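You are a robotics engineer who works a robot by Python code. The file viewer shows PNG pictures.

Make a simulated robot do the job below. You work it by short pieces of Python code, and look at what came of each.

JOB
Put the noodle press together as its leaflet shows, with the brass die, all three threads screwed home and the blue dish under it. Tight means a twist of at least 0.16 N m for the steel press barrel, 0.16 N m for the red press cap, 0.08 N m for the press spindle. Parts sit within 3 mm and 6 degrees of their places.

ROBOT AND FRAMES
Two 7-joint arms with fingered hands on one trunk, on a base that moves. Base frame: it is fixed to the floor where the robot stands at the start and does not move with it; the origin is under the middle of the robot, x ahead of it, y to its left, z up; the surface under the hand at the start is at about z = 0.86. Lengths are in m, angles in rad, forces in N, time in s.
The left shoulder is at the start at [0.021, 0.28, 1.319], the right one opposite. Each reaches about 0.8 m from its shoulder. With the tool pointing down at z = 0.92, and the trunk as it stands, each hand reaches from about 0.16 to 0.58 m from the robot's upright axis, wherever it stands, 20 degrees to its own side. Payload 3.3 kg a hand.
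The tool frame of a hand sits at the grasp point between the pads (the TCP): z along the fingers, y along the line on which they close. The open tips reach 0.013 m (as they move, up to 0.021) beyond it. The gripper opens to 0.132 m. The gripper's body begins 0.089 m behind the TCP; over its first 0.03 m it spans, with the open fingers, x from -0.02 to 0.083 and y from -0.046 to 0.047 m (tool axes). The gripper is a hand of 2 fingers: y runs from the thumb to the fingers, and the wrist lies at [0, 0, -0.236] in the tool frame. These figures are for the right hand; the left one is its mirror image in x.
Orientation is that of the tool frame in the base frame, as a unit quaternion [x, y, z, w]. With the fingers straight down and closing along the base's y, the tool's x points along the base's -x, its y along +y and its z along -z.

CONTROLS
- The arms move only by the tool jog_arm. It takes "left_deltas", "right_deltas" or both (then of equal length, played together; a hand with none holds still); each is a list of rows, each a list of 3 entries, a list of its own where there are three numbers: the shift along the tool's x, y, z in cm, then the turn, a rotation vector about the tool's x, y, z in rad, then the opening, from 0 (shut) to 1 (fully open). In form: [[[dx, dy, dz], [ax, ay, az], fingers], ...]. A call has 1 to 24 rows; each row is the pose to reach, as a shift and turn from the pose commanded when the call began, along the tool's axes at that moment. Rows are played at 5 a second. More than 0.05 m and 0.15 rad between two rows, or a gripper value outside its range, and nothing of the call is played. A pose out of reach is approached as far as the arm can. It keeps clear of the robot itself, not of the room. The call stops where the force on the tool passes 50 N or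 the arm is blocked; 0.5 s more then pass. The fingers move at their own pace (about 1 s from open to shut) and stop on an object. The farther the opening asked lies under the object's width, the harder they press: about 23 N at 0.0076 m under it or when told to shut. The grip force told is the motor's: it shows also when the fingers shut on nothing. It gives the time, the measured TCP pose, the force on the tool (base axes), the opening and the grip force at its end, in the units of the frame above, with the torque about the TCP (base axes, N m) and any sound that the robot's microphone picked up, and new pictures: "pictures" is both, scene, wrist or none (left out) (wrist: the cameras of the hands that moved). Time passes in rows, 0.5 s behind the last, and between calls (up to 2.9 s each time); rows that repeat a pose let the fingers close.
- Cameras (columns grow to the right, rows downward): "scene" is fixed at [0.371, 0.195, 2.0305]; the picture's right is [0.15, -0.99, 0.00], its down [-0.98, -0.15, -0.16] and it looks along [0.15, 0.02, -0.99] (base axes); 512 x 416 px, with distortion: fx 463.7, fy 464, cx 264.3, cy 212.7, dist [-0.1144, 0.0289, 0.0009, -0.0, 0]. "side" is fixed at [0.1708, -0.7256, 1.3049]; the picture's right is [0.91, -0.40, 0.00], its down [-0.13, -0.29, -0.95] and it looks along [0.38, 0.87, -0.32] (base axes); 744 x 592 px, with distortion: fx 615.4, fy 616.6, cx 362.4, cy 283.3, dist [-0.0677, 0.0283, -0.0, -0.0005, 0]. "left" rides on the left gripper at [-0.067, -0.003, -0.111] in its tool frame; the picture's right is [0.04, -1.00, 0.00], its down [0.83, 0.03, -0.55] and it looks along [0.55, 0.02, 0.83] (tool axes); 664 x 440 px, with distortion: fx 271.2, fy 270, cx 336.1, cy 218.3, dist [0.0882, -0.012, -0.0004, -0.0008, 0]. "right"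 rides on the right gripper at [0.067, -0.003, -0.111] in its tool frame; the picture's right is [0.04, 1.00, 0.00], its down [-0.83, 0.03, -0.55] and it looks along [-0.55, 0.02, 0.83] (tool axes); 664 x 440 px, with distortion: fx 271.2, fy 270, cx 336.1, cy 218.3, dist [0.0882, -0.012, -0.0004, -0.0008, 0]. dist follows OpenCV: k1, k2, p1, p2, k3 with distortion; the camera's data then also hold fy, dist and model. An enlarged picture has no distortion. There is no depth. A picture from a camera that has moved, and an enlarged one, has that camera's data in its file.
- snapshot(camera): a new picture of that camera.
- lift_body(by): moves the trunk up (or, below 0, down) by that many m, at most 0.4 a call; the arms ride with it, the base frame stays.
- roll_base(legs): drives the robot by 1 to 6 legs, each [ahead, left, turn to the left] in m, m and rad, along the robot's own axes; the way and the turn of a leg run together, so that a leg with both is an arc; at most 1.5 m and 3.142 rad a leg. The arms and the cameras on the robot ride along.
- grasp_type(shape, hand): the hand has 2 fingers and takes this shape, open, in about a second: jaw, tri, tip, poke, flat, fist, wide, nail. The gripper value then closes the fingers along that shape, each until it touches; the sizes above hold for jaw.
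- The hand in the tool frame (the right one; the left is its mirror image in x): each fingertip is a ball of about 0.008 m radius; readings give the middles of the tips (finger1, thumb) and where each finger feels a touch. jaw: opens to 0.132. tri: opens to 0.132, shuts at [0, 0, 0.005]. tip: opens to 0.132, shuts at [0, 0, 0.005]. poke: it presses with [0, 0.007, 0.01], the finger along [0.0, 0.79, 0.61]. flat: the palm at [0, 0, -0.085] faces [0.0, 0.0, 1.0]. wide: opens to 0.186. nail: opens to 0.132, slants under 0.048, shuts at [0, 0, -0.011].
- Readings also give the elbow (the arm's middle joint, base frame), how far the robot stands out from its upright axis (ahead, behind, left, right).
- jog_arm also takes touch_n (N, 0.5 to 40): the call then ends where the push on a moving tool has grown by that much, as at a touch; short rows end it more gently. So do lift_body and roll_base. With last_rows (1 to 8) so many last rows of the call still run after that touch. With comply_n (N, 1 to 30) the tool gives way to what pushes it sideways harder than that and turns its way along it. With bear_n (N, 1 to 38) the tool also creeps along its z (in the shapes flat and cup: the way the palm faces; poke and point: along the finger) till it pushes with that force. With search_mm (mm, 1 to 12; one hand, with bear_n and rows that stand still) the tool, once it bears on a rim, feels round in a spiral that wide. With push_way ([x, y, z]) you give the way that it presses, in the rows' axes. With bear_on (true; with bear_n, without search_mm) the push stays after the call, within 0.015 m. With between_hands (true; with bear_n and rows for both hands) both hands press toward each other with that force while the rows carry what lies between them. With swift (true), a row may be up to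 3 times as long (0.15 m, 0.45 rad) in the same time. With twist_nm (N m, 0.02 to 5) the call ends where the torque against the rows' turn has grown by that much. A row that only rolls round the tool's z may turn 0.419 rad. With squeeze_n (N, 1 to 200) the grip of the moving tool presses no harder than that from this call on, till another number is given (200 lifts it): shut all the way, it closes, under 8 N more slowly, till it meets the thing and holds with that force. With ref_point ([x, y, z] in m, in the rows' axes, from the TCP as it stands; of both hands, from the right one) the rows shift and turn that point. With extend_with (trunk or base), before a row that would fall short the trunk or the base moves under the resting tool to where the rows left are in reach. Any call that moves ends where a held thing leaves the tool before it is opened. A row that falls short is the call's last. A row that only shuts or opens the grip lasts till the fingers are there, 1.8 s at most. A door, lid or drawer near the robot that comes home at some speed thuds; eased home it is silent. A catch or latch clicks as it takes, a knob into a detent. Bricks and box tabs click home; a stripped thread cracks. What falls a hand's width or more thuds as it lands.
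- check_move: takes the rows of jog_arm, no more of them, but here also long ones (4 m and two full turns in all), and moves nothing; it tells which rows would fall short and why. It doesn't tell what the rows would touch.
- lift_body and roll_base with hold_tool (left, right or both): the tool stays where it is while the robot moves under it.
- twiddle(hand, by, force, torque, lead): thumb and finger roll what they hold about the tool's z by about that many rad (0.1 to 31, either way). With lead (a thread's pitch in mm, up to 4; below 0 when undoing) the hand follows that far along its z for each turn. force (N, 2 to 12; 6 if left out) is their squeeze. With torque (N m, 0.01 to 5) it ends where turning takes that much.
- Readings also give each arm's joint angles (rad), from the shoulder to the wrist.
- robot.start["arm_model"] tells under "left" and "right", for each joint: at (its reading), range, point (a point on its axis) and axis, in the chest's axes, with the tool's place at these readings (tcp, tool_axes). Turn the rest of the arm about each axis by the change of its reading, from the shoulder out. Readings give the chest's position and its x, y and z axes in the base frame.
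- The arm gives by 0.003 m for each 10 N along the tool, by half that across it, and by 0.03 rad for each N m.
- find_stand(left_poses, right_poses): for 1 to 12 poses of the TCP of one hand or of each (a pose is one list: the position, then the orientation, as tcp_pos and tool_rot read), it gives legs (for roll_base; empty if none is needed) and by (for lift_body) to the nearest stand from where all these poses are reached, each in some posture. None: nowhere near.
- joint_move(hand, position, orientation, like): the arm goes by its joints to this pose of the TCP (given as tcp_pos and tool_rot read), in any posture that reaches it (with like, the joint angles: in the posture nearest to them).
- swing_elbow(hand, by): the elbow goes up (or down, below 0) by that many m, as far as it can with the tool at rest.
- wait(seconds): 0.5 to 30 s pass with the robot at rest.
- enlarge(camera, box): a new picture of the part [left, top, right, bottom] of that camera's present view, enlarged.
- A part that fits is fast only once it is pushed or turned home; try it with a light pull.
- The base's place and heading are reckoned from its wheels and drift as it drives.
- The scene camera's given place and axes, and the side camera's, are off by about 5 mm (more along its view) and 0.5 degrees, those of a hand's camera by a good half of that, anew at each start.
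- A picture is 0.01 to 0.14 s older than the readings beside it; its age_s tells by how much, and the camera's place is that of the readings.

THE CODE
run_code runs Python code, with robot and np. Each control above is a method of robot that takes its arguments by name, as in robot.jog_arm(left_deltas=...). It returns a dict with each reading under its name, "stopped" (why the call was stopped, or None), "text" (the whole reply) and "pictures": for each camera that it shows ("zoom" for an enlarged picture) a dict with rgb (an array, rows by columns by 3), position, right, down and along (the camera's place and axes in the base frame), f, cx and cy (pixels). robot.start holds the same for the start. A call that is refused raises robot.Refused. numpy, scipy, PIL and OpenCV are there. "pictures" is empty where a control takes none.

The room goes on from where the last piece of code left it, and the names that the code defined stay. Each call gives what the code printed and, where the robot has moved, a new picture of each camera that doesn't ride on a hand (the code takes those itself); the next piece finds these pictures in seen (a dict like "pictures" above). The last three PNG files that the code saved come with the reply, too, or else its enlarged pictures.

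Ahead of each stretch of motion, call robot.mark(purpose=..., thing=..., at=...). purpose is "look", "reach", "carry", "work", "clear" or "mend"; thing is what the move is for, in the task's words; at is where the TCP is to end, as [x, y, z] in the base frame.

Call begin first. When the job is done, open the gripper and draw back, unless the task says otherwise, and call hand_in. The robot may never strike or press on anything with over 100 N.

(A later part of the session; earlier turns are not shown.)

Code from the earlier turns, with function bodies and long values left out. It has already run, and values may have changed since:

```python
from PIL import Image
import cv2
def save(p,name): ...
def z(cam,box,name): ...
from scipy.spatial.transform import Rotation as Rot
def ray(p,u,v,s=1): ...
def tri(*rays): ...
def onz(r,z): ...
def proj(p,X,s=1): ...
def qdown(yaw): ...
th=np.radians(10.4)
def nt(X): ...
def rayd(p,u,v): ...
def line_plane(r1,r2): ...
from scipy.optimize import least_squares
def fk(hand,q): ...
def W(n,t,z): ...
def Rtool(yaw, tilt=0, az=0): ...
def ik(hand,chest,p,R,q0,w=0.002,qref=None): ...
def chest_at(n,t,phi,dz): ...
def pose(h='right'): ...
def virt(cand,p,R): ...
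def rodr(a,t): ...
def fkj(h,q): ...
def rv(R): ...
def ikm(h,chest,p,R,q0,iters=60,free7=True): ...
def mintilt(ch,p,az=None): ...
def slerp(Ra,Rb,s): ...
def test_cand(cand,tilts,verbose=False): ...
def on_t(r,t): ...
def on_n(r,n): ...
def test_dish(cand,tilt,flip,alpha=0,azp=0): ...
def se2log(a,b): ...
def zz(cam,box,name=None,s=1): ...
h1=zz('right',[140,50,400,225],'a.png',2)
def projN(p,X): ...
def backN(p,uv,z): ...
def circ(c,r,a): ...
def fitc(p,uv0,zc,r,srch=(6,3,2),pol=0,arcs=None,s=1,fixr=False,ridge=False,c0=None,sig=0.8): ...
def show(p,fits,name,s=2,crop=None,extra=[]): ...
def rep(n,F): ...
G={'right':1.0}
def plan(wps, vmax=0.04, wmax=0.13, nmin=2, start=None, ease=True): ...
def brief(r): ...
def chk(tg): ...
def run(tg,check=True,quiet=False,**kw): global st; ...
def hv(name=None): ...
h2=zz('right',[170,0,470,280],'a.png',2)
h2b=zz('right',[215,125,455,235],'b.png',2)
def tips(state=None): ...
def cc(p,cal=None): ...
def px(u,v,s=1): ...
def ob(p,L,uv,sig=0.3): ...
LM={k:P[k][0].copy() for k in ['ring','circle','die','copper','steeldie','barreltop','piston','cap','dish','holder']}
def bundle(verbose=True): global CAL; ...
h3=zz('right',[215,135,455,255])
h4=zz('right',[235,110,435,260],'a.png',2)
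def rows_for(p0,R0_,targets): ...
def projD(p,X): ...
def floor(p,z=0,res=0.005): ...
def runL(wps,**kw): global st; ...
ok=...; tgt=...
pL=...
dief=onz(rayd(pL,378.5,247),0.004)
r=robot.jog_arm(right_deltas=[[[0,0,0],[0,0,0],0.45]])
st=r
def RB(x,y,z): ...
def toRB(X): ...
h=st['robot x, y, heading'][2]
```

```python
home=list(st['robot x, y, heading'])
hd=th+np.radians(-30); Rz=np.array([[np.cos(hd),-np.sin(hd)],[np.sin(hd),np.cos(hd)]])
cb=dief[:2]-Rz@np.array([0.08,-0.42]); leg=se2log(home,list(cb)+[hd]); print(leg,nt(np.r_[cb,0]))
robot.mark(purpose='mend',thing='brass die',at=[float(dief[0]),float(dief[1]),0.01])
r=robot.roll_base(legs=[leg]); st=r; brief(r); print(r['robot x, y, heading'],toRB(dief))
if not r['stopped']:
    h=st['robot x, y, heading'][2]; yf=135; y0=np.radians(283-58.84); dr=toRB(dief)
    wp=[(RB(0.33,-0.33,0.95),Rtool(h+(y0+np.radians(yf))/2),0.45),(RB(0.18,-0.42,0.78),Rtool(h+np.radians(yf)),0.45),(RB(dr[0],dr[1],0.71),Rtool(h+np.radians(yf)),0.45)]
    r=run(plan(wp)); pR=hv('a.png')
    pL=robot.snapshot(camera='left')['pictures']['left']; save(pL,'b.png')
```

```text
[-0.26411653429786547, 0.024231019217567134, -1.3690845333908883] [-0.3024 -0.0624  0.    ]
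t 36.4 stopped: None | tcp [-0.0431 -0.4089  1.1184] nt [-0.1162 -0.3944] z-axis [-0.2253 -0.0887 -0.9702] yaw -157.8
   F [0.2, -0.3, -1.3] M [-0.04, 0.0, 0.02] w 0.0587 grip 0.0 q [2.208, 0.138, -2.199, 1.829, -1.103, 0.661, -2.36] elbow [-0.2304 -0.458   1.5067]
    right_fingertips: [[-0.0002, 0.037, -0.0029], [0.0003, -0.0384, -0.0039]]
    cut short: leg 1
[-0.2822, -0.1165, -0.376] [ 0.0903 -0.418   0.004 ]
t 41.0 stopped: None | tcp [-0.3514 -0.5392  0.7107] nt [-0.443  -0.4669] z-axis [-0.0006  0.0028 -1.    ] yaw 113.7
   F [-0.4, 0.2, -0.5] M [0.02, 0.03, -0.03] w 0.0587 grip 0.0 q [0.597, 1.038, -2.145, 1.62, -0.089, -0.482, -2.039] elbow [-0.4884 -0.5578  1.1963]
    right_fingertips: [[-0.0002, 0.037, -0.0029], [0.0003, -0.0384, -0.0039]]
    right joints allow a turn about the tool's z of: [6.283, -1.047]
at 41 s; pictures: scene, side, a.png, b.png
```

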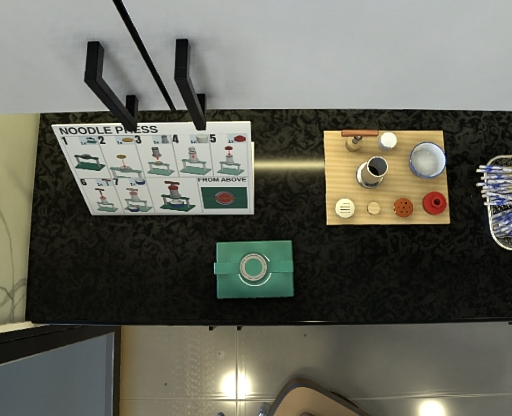

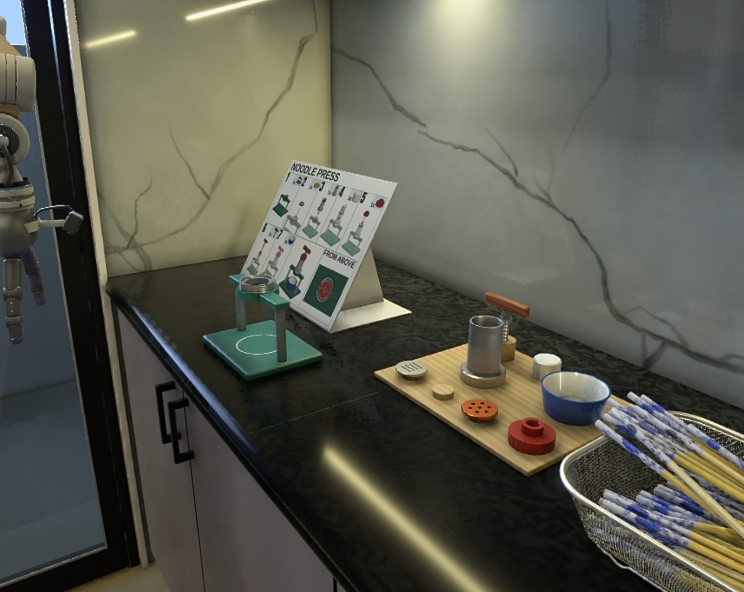

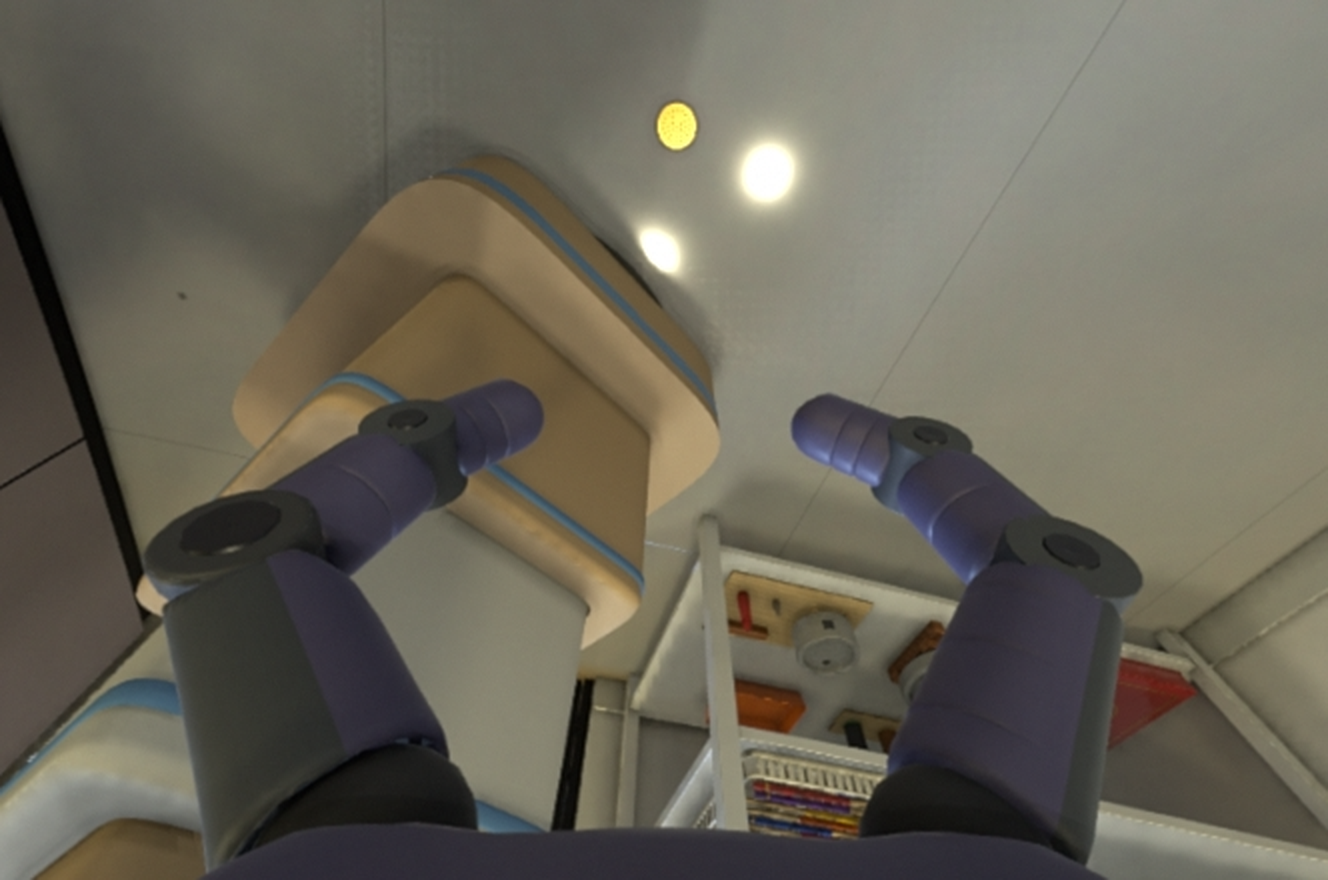

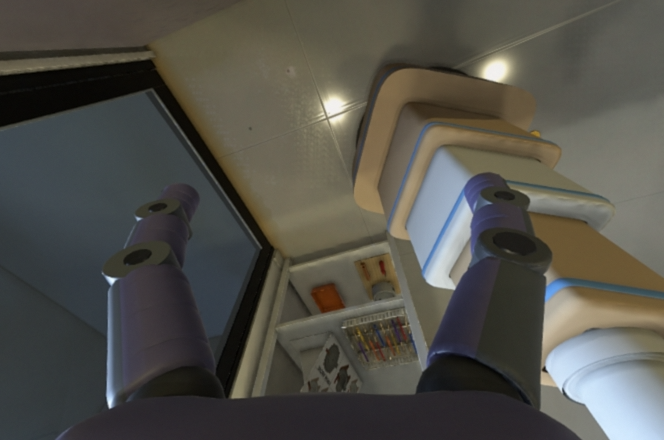

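```python
print(onz(rayd(pR,338,62.5),0.0045))
r=robot.lift_body(by=-0.4); st=r; brief(r)
if not r['stopped']:
    r=robot.lift_body(by=-0.2); st=r; brief(r); print(r['trunk travel left (down, up)'],r['chest position'],r['left_tcp_pos'],r['left_force'])
pR=hv('a.png')
```

```text
[-0.353  -0.5452  0.0045]
t 46.5 stopped: None | tcp [-0.3527 -0.5391  0.3113] nt [-0.4442 -0.4666] z-axis [-0.0017  0.0011 -1.    ] yaw 113.7
   F [0.1, -0.2, 0.0] M [0.01, 0.02, 0.02] w 0.0587 grip 0.0 q [0.367, 1.121, -1.7, 1.656, -0.101, -0.524, -2.253] elbow [-0.5106 -0.5562  0.7958]
    right_fingertips: [[-0.0002, 0.037, -0.0029], [0.0003, -0.0384, -0.0039]]
t 49.5 stopped: None | tcp [-0.3523 -0.5375  0.1114] nt [-0.4435 -0.4651] z-axis [-0.0016 -0.0061 -1.    ] yaw 113.8
   F [0.4, -1.0, -0.8] M [-0.03, 0.0, 0.03] w 0.0587 grip 0.1 q [0.243, 1.138, -1.41, 1.689, 0.017, -0.548, -2.436] elbow [-0.509  -0.5607  0.5887]
    right_fingertips: [[-0.0002, 0.037, -0.0029], [0.0003, -0.0384, -0.0039]]
    the left hand was carried 0.038 m aside
[-0.028, 0.733] [-0.2033, -0.1482, 0.7475] [0.0336, 0.1826, 0.3638] [0.4, 0.3, -0.7]
at 49 s; pictures: scene, side, a.png
```

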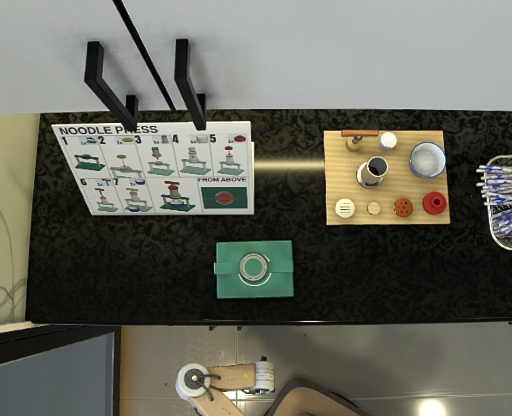

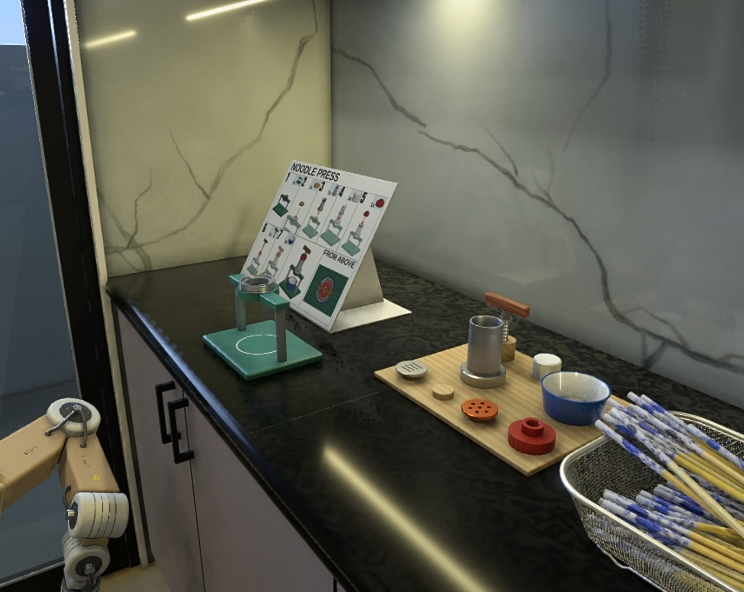

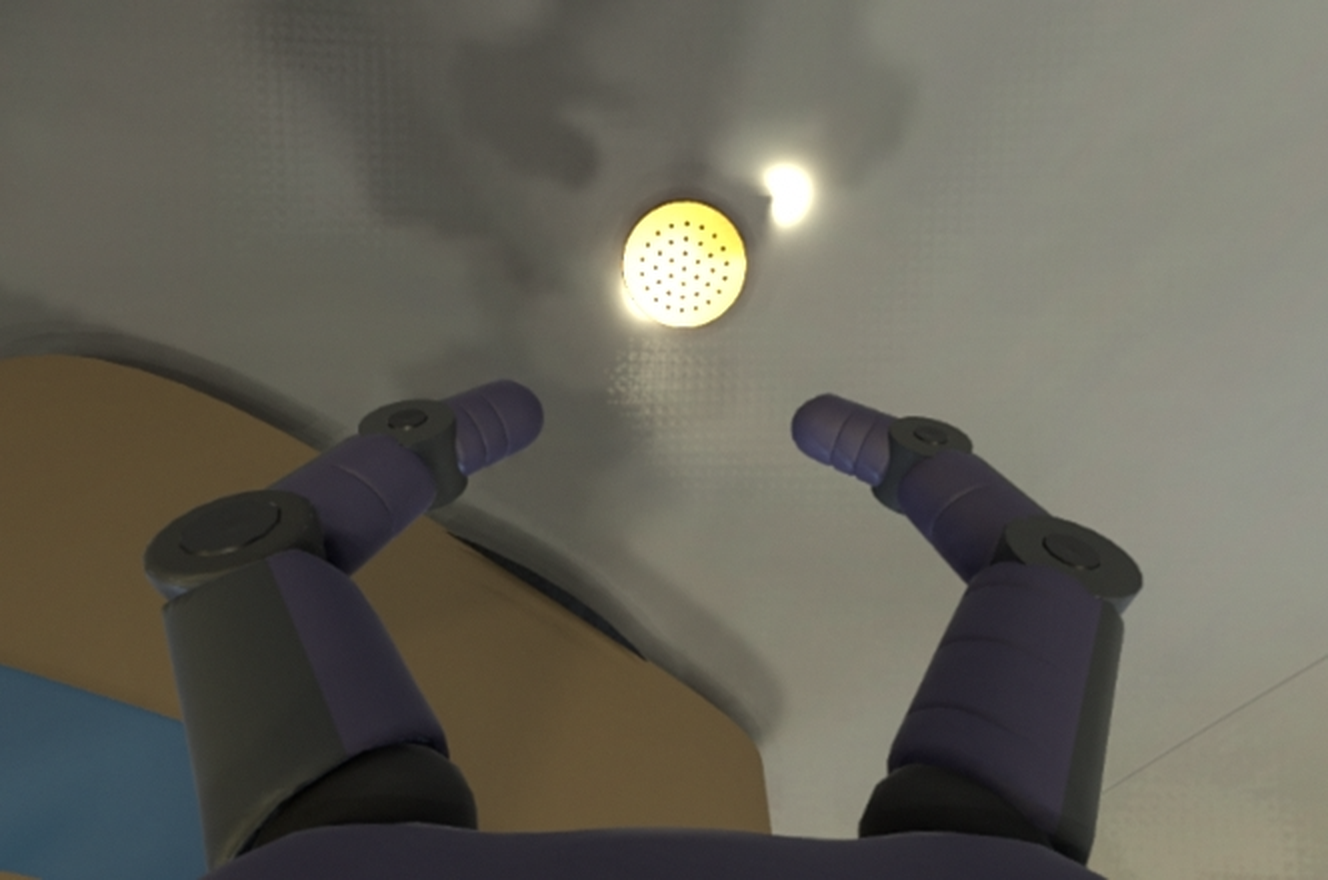

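```python
def locate(p,uv,z0,rk,s=1,**kw):
    # centre of a level circle of known radius, in one corrected picture
    q=cc(p); Fd=fitc(q,uv,z0,rk,s=s,**kw); k=rk/Fd['r']; Fd['C']=q['position']+(Fd['c']-q['position'])*k; return Fd
def boxat(X,rad,cam='right'):
    p=robot.snapshot(camera=cam)['pictures'][cam]; p['cam']=cam; p=cc(p)
    u,v=projD(p,np.array([X])); d=(X-p['position'])@p['along']; s=rad/d*p['f']; H,Wd=p['rgb'].shape[:2]
    return [max(0,u[0]-s*1.3),max(0,v[0]-s),min(Wd,u[0]+s*1.3),min(H,v[0]+s)]
h5=zz('right',[285,92,400,172]); c0=onz(rayd(pR,342,134),0.0045)
Fd=locate(h5,None,0.0045,0.02423,c0=c0,pol=-1,srch=(14,6,2)); rep('die',Fd); print(Fd['C'])
Rg=Rtool(np.radians(113.7)); pg=np.r_[Fd['c'][:2],0.028]+Rg[:,1]*0.0007
r=run(plan([(pg+[0,0,0.02],Rg,0.45),(pg,Rg,0.45)],vmax=0.025))
h6=zz('right',[235,125,435,255],'a.png',2)
Fd=locate(h6,None,0.0045,0.02423,c0=Fd['c'],pol=-1,srch=(14,6,2)); rep('die',Fd); print(Fd['C'])
pp,RR=pose(); print('in tool',RR.T@(Fd['C']-pp))
```

```text
die            [-0.3544 -0.544   0.0045] r 24.33 res 0.03
[-0.3543 -0.5443  0.0054]
t 51.1 stopped: None | tcp [-0.3542 -0.5432  0.0282] nt [-0.4464 -0.4703] z-axis [-0.0011  0.0055 -1.    ] yaw 113.4
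   F [-0.8, 0.4, -0.1] M [-0.01, 0.0, 0.0] w 0.0587 grip 0.1 q [0.286, 0.86, -1.41, 1.185, -0.009, -0.312, -2.457] elbow [-0.4861 -0.5143  0.5302]
    right_fingertips: [[-0.0002, 0.037, -0.0029], [0.0003, -0.0384, -0.0039]]
    right joints allow a turn about the tool's z of: [5.934, -1.222]
die            [-0.3551 -0.543   0.0045] r 24.52 res 0.03
[-0.3547 -0.5438  0.0061]
in tool [0.0004 0.0007 0.0221]
at 51 s; pictures: scene, side, a.png
```

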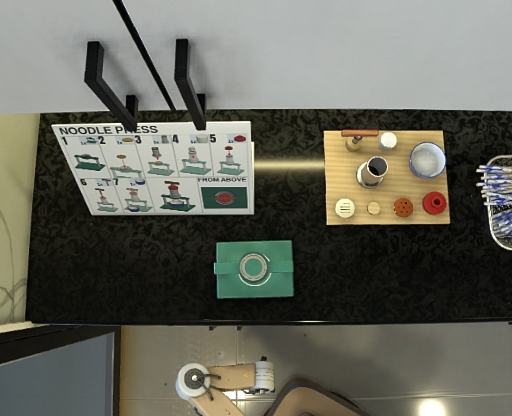

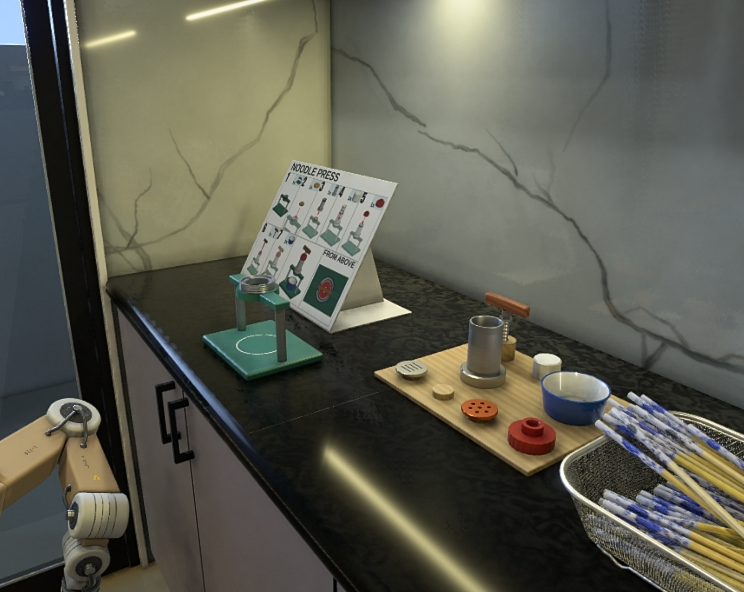

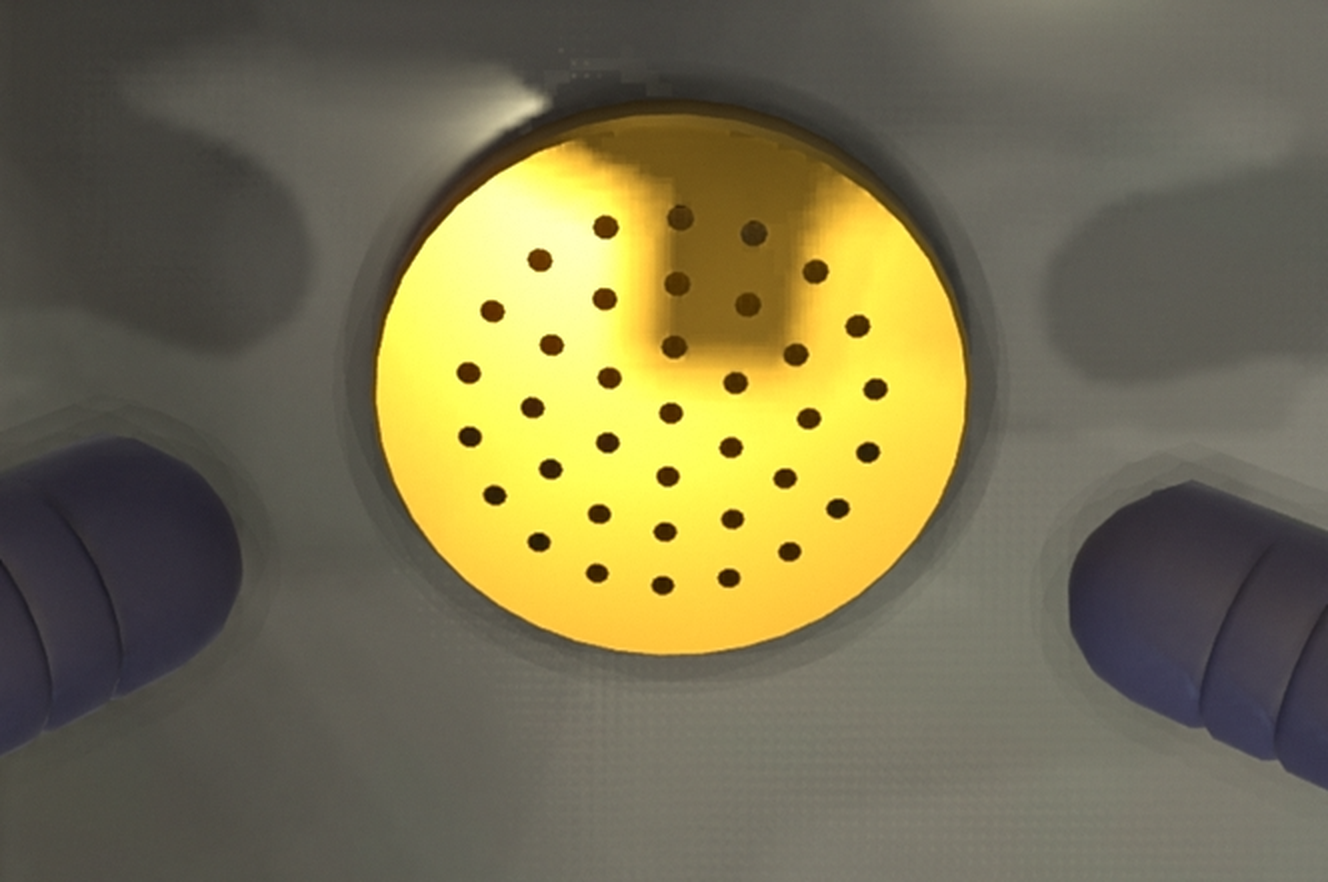

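```python
def jog(rows,quiet=False,**kw):
    global st
    r=robot.jog_arm(right_deltas=[[list(map(float,a)),list(map(float,b)),float(g)] for a,b,g in rows],**kw); st=r; G['right']=rows[-1][2]
    if not quiet: brief(r)
    return r
Z3=[0,0,0]
pp,RR=pose(); lev=RR.T@rv(Rg@RR.T)
r=jog([([0.04,0.14,0.7],lev,0.40),([0.04,0.14,1.3],lev,0.375),([0.04,0.14,1.7],lev,0.375)])
r=jog([(Z3,Z3,0.375)]*8,bear_n=3)
h7=zz('right',[235,135,435,265],'a.png',2)
Fd=locate(h7,None,0.0045,0.02423,c0=Fd['c'],pol=-1,srch=(14,6,2),arcs=[(60,165),(240,345)]); pp,RR=pose(); print('in tool',RR.T@(Fd['C']-pp))
```

```text
t 52.2 stopped: None | tcp [-0.3568 -0.548   0.0093] nt [-0.4499 -0.4746] z-axis [ 0.0017 -0.0011 -1.    ] yaw 113.7
   F [-0.1, 0.1, -0.2] M [-0.02, -0.01, 0.01] w 0.0458 grip 0.0 q [0.297, 0.785, -1.417, 1.042, -0.002, -0.255, -2.471] elbow [-0.4769 -0.5019  0.5158]
    right_fingertips: [[0.0003, 0.029, -0.0106], [-0.0002, -0.0316, -0.0096]]
    right joints allow a turn about the tool's z of: [6.283, -1.222]
t 54.1 stopped: None | tcp [-0.3558 -0.5457  0.0031] nt [-0.4485 -0.4725] z-axis [ 0.0017 -0.0011 -1.    ] yaw 113.7
   F [0.1, 0.5, -0.3] M [-0.02, 0.0, -0.03] w 0.0492 grip 0.1 q [0.302, 0.754, -1.419, 0.988, -0.002, -0.23, -2.475] elbow [-0.4716 -0.4982  0.5085]
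    right_mean force: [-0.2, -0.22, -0.06]
    right_fingertips: [[-0.0002, 0.0317, -0.0095], [0.0004, -0.0324, -0.01]]
    right joints allow a turn about the tool's z of: [6.283, -1.222]
in tool [-0.0017 -0.002  -0.0028]
at 54 s; pictures: scene, side, a.png
```

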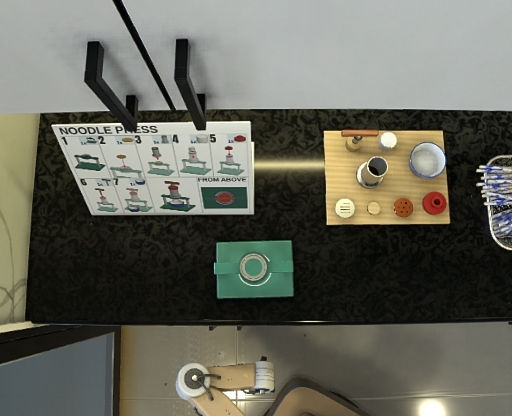

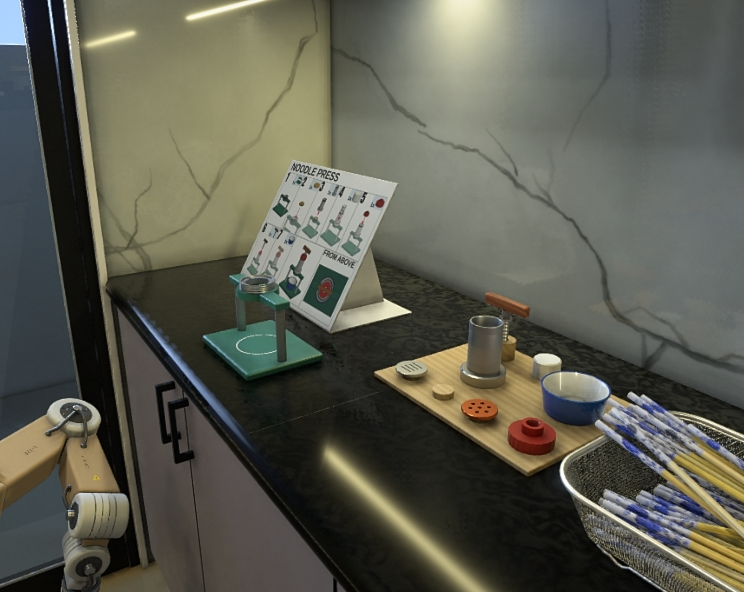

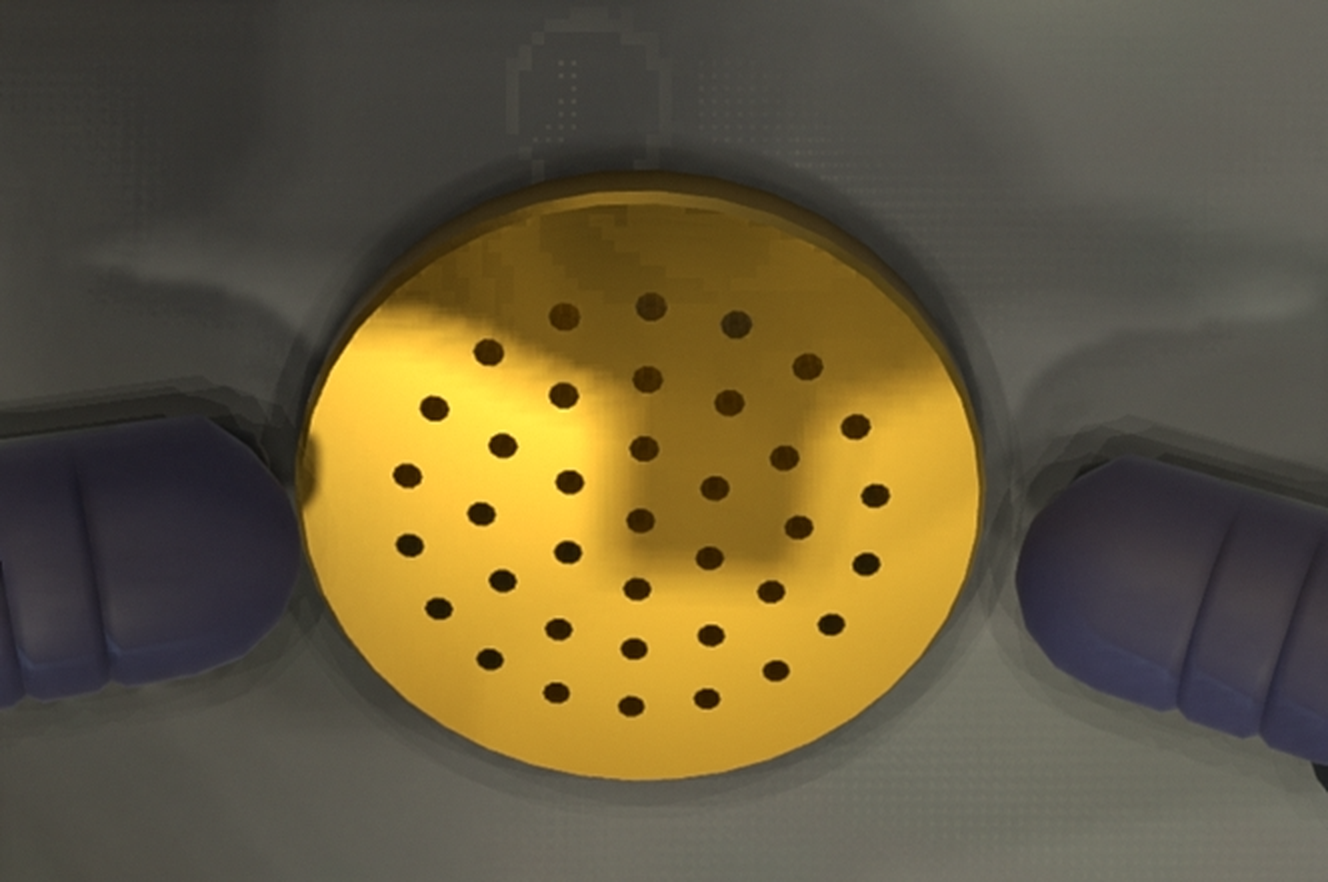

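```python
from scipy import ndimage as ndi
def holes(p):
    im=p['rgb'].astype(float); g=im[...,0]*0.6+im[...,1]*0.4
    bg=cv2.morphologyEx(g.astype(np.float32),cv2.MORPH_CLOSE,np.ones((23,23),np.uint8))
    ratio=g/(bg+1); yel=cv2.morphologyEx(im[...,0].astype(np.float32),cv2.MORPH_CLOSE,np.ones((23,23),np.uint8))
    m=(ratio<0.72)&(yel>90); lab,n=ndi.label(m); out=[]
    for i,sl in enumerate(ndi.find_objects(lab)):
        a=(lab[sl]==i+1); hh,ww=a.shape
        if 8<a.sum()<400 and 0.5<hh/ww<1.6 and a.sum()>0.6*hh*ww:
            cy,cx=ndi.center_of_mass(a); out.append((sl[1].start+cx,sl[0].start+cy))
    return np.array(out)
def diepose(p,rh=None,verbose=True):
    q=cc(p); H=holes(p); 
    X=backN(q,H,q['position'][2]-0.11)[:,:2]; med=np.median(X,0); d=np.linalg.norm(X-med,axis=1); keep=d<np.percentile(d,75)*1.35; H=H[keep]; X=X[keep]
    i0=np.linalg.norm(X-X.mean(0),axis=1).argmin(); d=np.linalg.norm(X-X[i0],axis=1); ro=np.sort(d)[-8]; o=np.where(d>0.82*ro)[0]
    ang=np.arctan2(*(X[o]-X[i0]).T[::-1]); ph=np.angle(np.exp(18j*ang).sum())/18; k=np.round((ang-ph)/(2*np.pi/18))*2*np.pi/18+ph
    rh=RH if rh is None else rh
    M=np.vstack([[0,0,0],np.c_[rh*np.cos(k),rh*np.sin(k),0*k]]); U=np.vstack([H[i0],H[o]])
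    c0=q['position']+(np.r_[X[i0],q['position'][2]-0.11]-q['position'])*rh/ro
    s=least_squares(lambda x:(projN(q,x[:3]+M@Rot.from_rotvec(x[3:]).as_matrix().T)-U).ravel(),np.r_[c0,0,0,0],loss='soft_l1',f_scale=0.5,x_scale=[1e-3]*3+[.02]*3)
    nz=Rot.from_rotvec(s.x[3:]).as_matrix()[:,2]; pp,RR=pose()
    if verbose: print('holes',len(H),len(o),'centre',s.x[:3],'in tool',RR.T@(s.x[:3]-pp),'normal in tool',RR.T@nz,'tilt %.1f'%np.degrees(np.arccos(nz[2])),'rms %.2f'%np.sqrt((s.fun**2).mean()))
    return s.x[:3],nz
RH=0.017
c,_=diepose(h2b); q=cc(h2b); RH=0.017*(q['position'][2]-LM['die'][2])/(q['position'][2]-c[2]); print(RH)
diepose(h3); diepose(h6); c,_=diepose(h7)
```

```text
holes 37 18 centre [ 0.6074 -0.0466  0.8816] in tool [-0.0689 -1.0835 -0.8775] normal in tool [-0.0004 -0.0037 -1.    ] tilt 0.2 rms 0.07
0.01686532380741762
holes 37 18 centre [ 0.608  -0.0482  0.8829] in tool [-0.0673 -1.0834 -0.8788] normal in tool [ 0.003  -0.0018 -1.    ] tilt 0.1 rms 0.09
holes 37 18 centre [-0.3547 -0.5438  0.0063] in tool [-0.0013 -0.0018 -0.0032] normal in tool [ 0.0007 -0.0022 -1.    ] tilt 0.1 rms 0.06
holes 40 21 centre [-0.3546 -0.5434  0.0061] in tool [-0.0016 -0.002  -0.003 ] normal in tool [ 0.0039 -0.0039 -1.    ] tilt 0.2 rms 10.46
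at 54 s; pictures: none, as the robot has not moved
```

```python
r=jog([([-0.16,-0.165,0],Z3,0.375)]*2,quiet=True)
r=jog([(Z3,Z3,0.375)]*7,bear_n=3)
h8=zz('right',[235,135,435,265],'a.png',2); diepose(h8)
```

```text
t 56.1 stopped: None | tcp [-0.3552 -0.5451 -0.0007] nt [-0.4478 -0.472 ] z-axis [ 0.0017 -0.0011 -1.    ] yaw 113.7
   F [0.3, 0.4, 1.2] M [-0.02, 0.03, -0.01] w 0.0495 grip 0.1 q [0.305, 0.731, -1.419, 0.951, -0.003, -0.22, -2.475] elbow [-0.4673 -0.4909  0.5055]
    right_mean force: [-0.22, 0.01, 0.34]
    right_fingertips: [[-0.0002, 0.0317, -0.0095], [0.0004, -0.0324, -0.01]]
    right_touch: [[-0.0014, 0.0296, -0.0009], -]
    right joints allow a turn about the tool's z of: [6.283, -1.222]
holes 37 18 centre [-0.3567 -0.5432  0.0042] in tool [-0.0023  0.0006 -0.0049] normal in tool [ 0.0014 -0.0015 -1.    ] tilt 0.0 rms 0.06
at 56 s; pictures: scene, side, a.png
```

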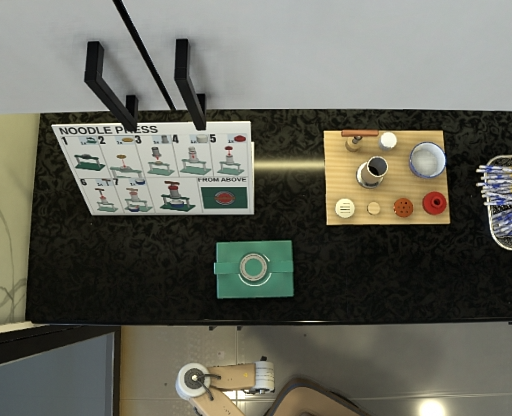

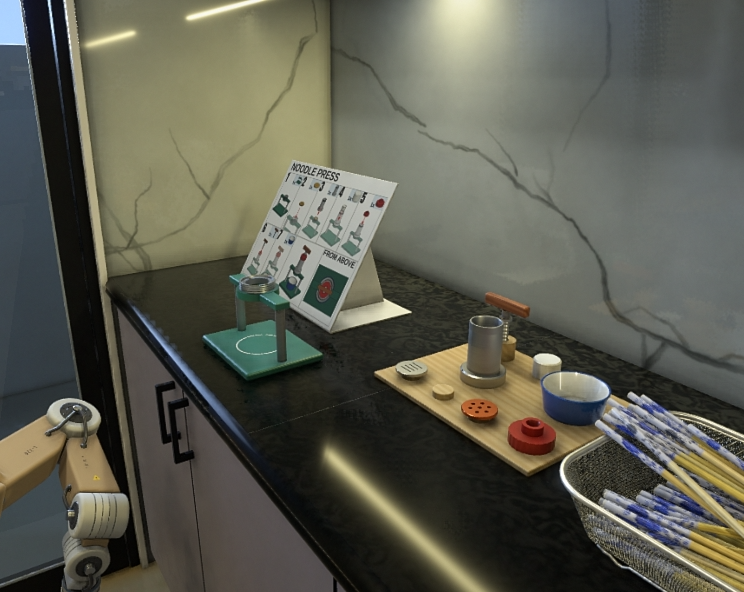

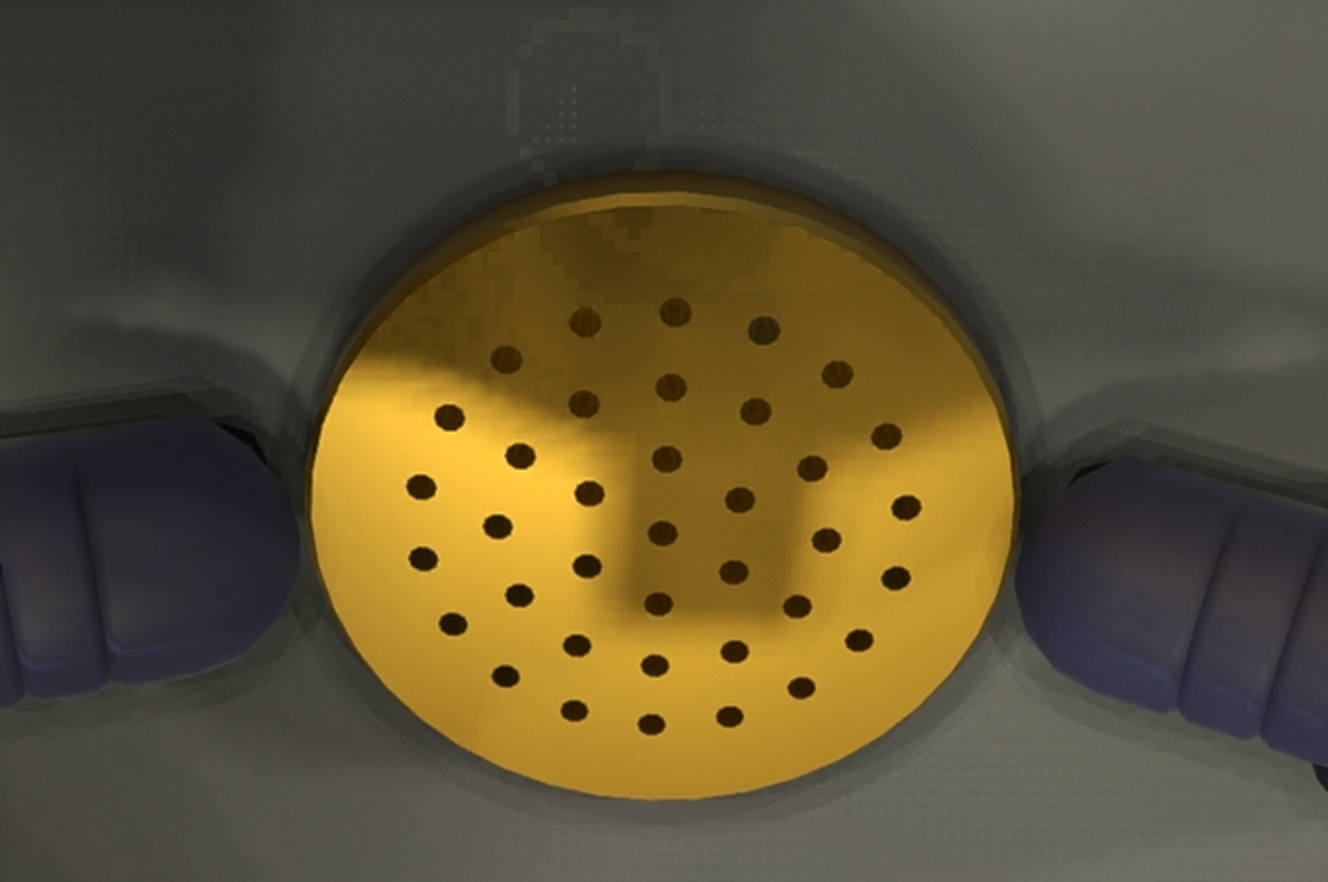

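```python
r=jog([([-0.23,0.07,0],Z3,0.375)]*4,bear_n=3)
h8=zz('right',[235,135,435,265],'a.png',2); diepose(h8)
```

```text
t 57.3 stopped: None | tcp [-0.3565 -0.5425 -0.0016] nt [-0.4486 -0.4692] z-axis [-0.0016 -0.0061 -1.    ] yaw 113.8
   F [0.7, -0.9, 2.4] M [-0.02, 0.08, 0.01] w 0.0495 grip 0.1 q [0.304, 0.73, -1.421, 0.951, 0.002, -0.222, -2.477] elbow [-0.4671 -0.4934  0.5042]
    right_mean force: [0.61, -0.76, 2.29]
    right_fingertips: [[-0.0002, 0.0317, -0.0095], [0.0, -0.0338, -0.0113]]
    right_touch: [[-0.0023, 0.0295, -0.0016], [-0.0037, -0.0279, -0.0022]]
    right joints allow a turn about the tool's z of: [6.283, -1.222]
holes 37 18 centre [-0.3547 -0.5433  0.0053] in tool [ 0.0014 -0.0013 -0.0069] normal in tool [ 0.0054  0.0021 -1.    ] tilt 0.1 rms 0.07
at 57 s; pictures: scene, side, a.png
```

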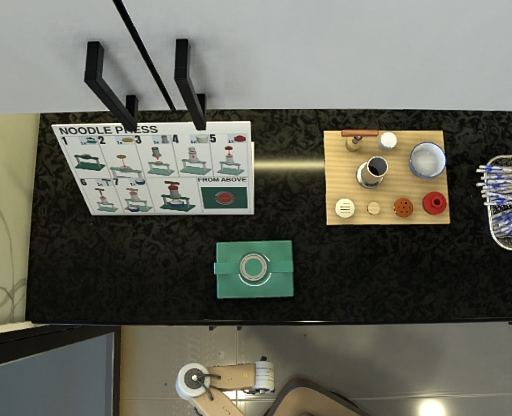

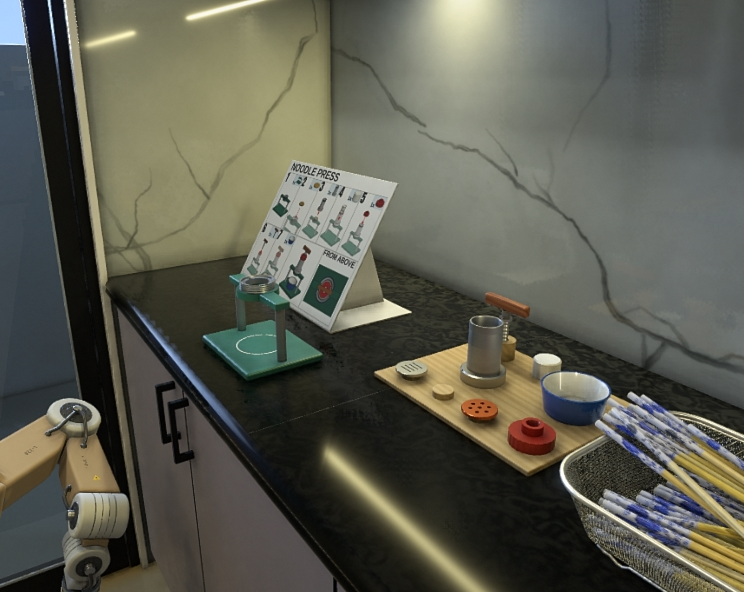

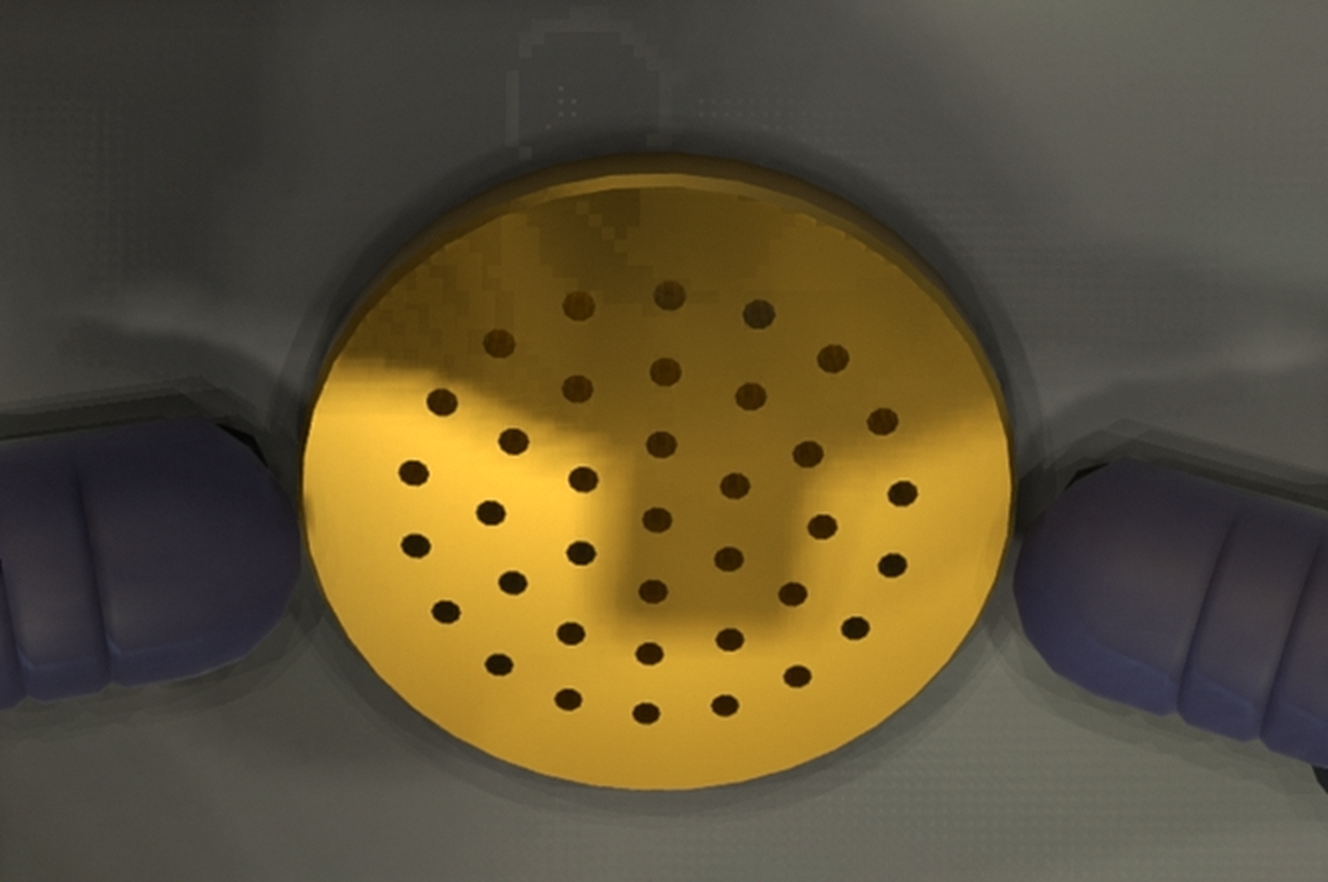

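```python
HP=[h1,h2,h3,h4,h5,h6,h7,h8]
mp=np.array([p['Rt'].T@(p['position']-p['tcp']) for p in HP]); mR=[p['Rt'].T@np.array([p['right'],p['down'],p['along']]).T for p in HP]
print(mp,mp.mean(0)); MR=Rot.from_matrix(np.array(mR)).mean().as_matrix(); print(MR.T); MP=np.array([0.0668,-0.0027,-0.1112])
def intool(p,X):
    # world point measured in picture p -> tool frame, by the fixed mount
    B=np.array([p['right'],p['down'],p['along']]).T; return MP+MR@(B.T@(X-p['position']))
def dirtool(p,d):
    B=np.array([p['right'],p['down'],p['along']]).T; return MR@(B.T@d)
for p in (h3,h6,h7,h8): print(intool(p,diepose(p,verbose=False)[0]))
# thumb and finger balls in the same frame
q=cc(h8)
for uv,zt in [((180,550),-0.0098),((1135,585),-0.0098)]:
    o,d=ray(q,*uv,2); o2=intool(h8,o); d2_=dirtool(h8,d); print(o2+d2_*(zt-o2[2])/d2_[2])
```

```text
[[ 0.0664 -0.0025 -0.1134]
 [ 0.0667 -0.002  -0.1112]
 [ 0.0688 -0.0037 -0.1117]
 [ 0.0674 -0.003  -0.1126]
 [ 0.0688 -0.002  -0.1115]
 [ 0.0678 -0.0011 -0.1126]
 [ 0.0673 -0.0026 -0.1132]
 [ 0.0678 -0.0025 -0.1121]] [ 0.0676 -0.0024 -0.1123]
[[ 0.0407  0.9992 -0.0005]
 [-0.8328  0.0336 -0.5525]
 [-0.552   0.0228  0.8335]]
[-0.0009 -0.0026  0.0037]
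[-0.0007 -0.0005  0.0232]
[-0.0023 -0.0027 -0.0012]
[ 0.0007 -0.0016 -0.0059]
[-0.0005 -0.0335 -0.0098]
[-0.0007  0.0309 -0.0098]
at 57 s; pictures: none, as the robot has not moved
```

```python
r=jog([([0.05,0,0],Z3,0.0)]*4,squeeze_n=6,bear_n=3)
h9=zz('right',[235,135,435,265],'a.png',2); c,nz=diepose(h9,verbose=False); print(intool(h9,c),dirtool(h9,nz))
r=jog([([0,0,-0.4],Z3,0),([0,0,-1.0],Z3,0),([0,0,-1.6],Z3,0)])
h10=zz('right',[235,135,435,265],'b.png',2); c,nz=diepose(h10,verbose=False); print(intool(h10,c),dirtool(h10,nz))
```

```text
t 58.4 stopped: None | tcp [-0.3556 -0.5434 -0.0013] nt [-0.4479 -0.4703] z-axis [ 0.0006 -0.0028 -1.    ] yaw 113.8
   F [-0.2, 0.4, 5.0] M [0.0, 0.01, -0.01] w 0.0425 grip 5.4 q [0.304, 0.726, -1.421, 0.944, 0.002, -0.216, -2.477] elbow [-0.4669 -0.4921  0.5028]
    right_mean force: [-0.06, 0.49, 2.42]
    right_fingertips: [[0.0001, 0.0291, -0.0108], [0.0, -0.0308, -0.0121]]
    right_touch: [[0.0013, 0.0253, -0.0059], [0.002, -0.0252, -0.0059]]
    right joints allow a turn about the tool's z of: [6.283, -1.222]
[ 0.0013 -0.001  -0.0063] [ 0.0024  0.0011 -1.    ]
t 59.5 stopped: None | tcp [-0.3547 -0.542   0.0112] nt [-0.4467 -0.4691] z-axis [ 0.0006 -0.0028 -1.    ] yaw 113.8
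   F [0.4, 0.5, -0.4] M [0.02, 0.01, 0.0] w 0.0413 grip 6.1 q [0.293, 0.794, -1.419, 1.073, 0.003, -0.278, -2.47] elbow [-0.4767 -0.5025  0.5152]
    right_fingertips: [[0.0002, 0.0285, -0.0106], [0.0004, -0.0299, -0.011]]
    right_touch: [[0.0026, 0.0245, -0.0026], [0.0024, -0.0248, -0.0041]]
    right joints allow a turn about the tool's z of: [5.934, -1.222]
[ 0.0014 -0.0008 -0.0041] [-0.0488  0.0092 -0.9987]
at 59 s; pictures: scene, side, a.png, b.png
```

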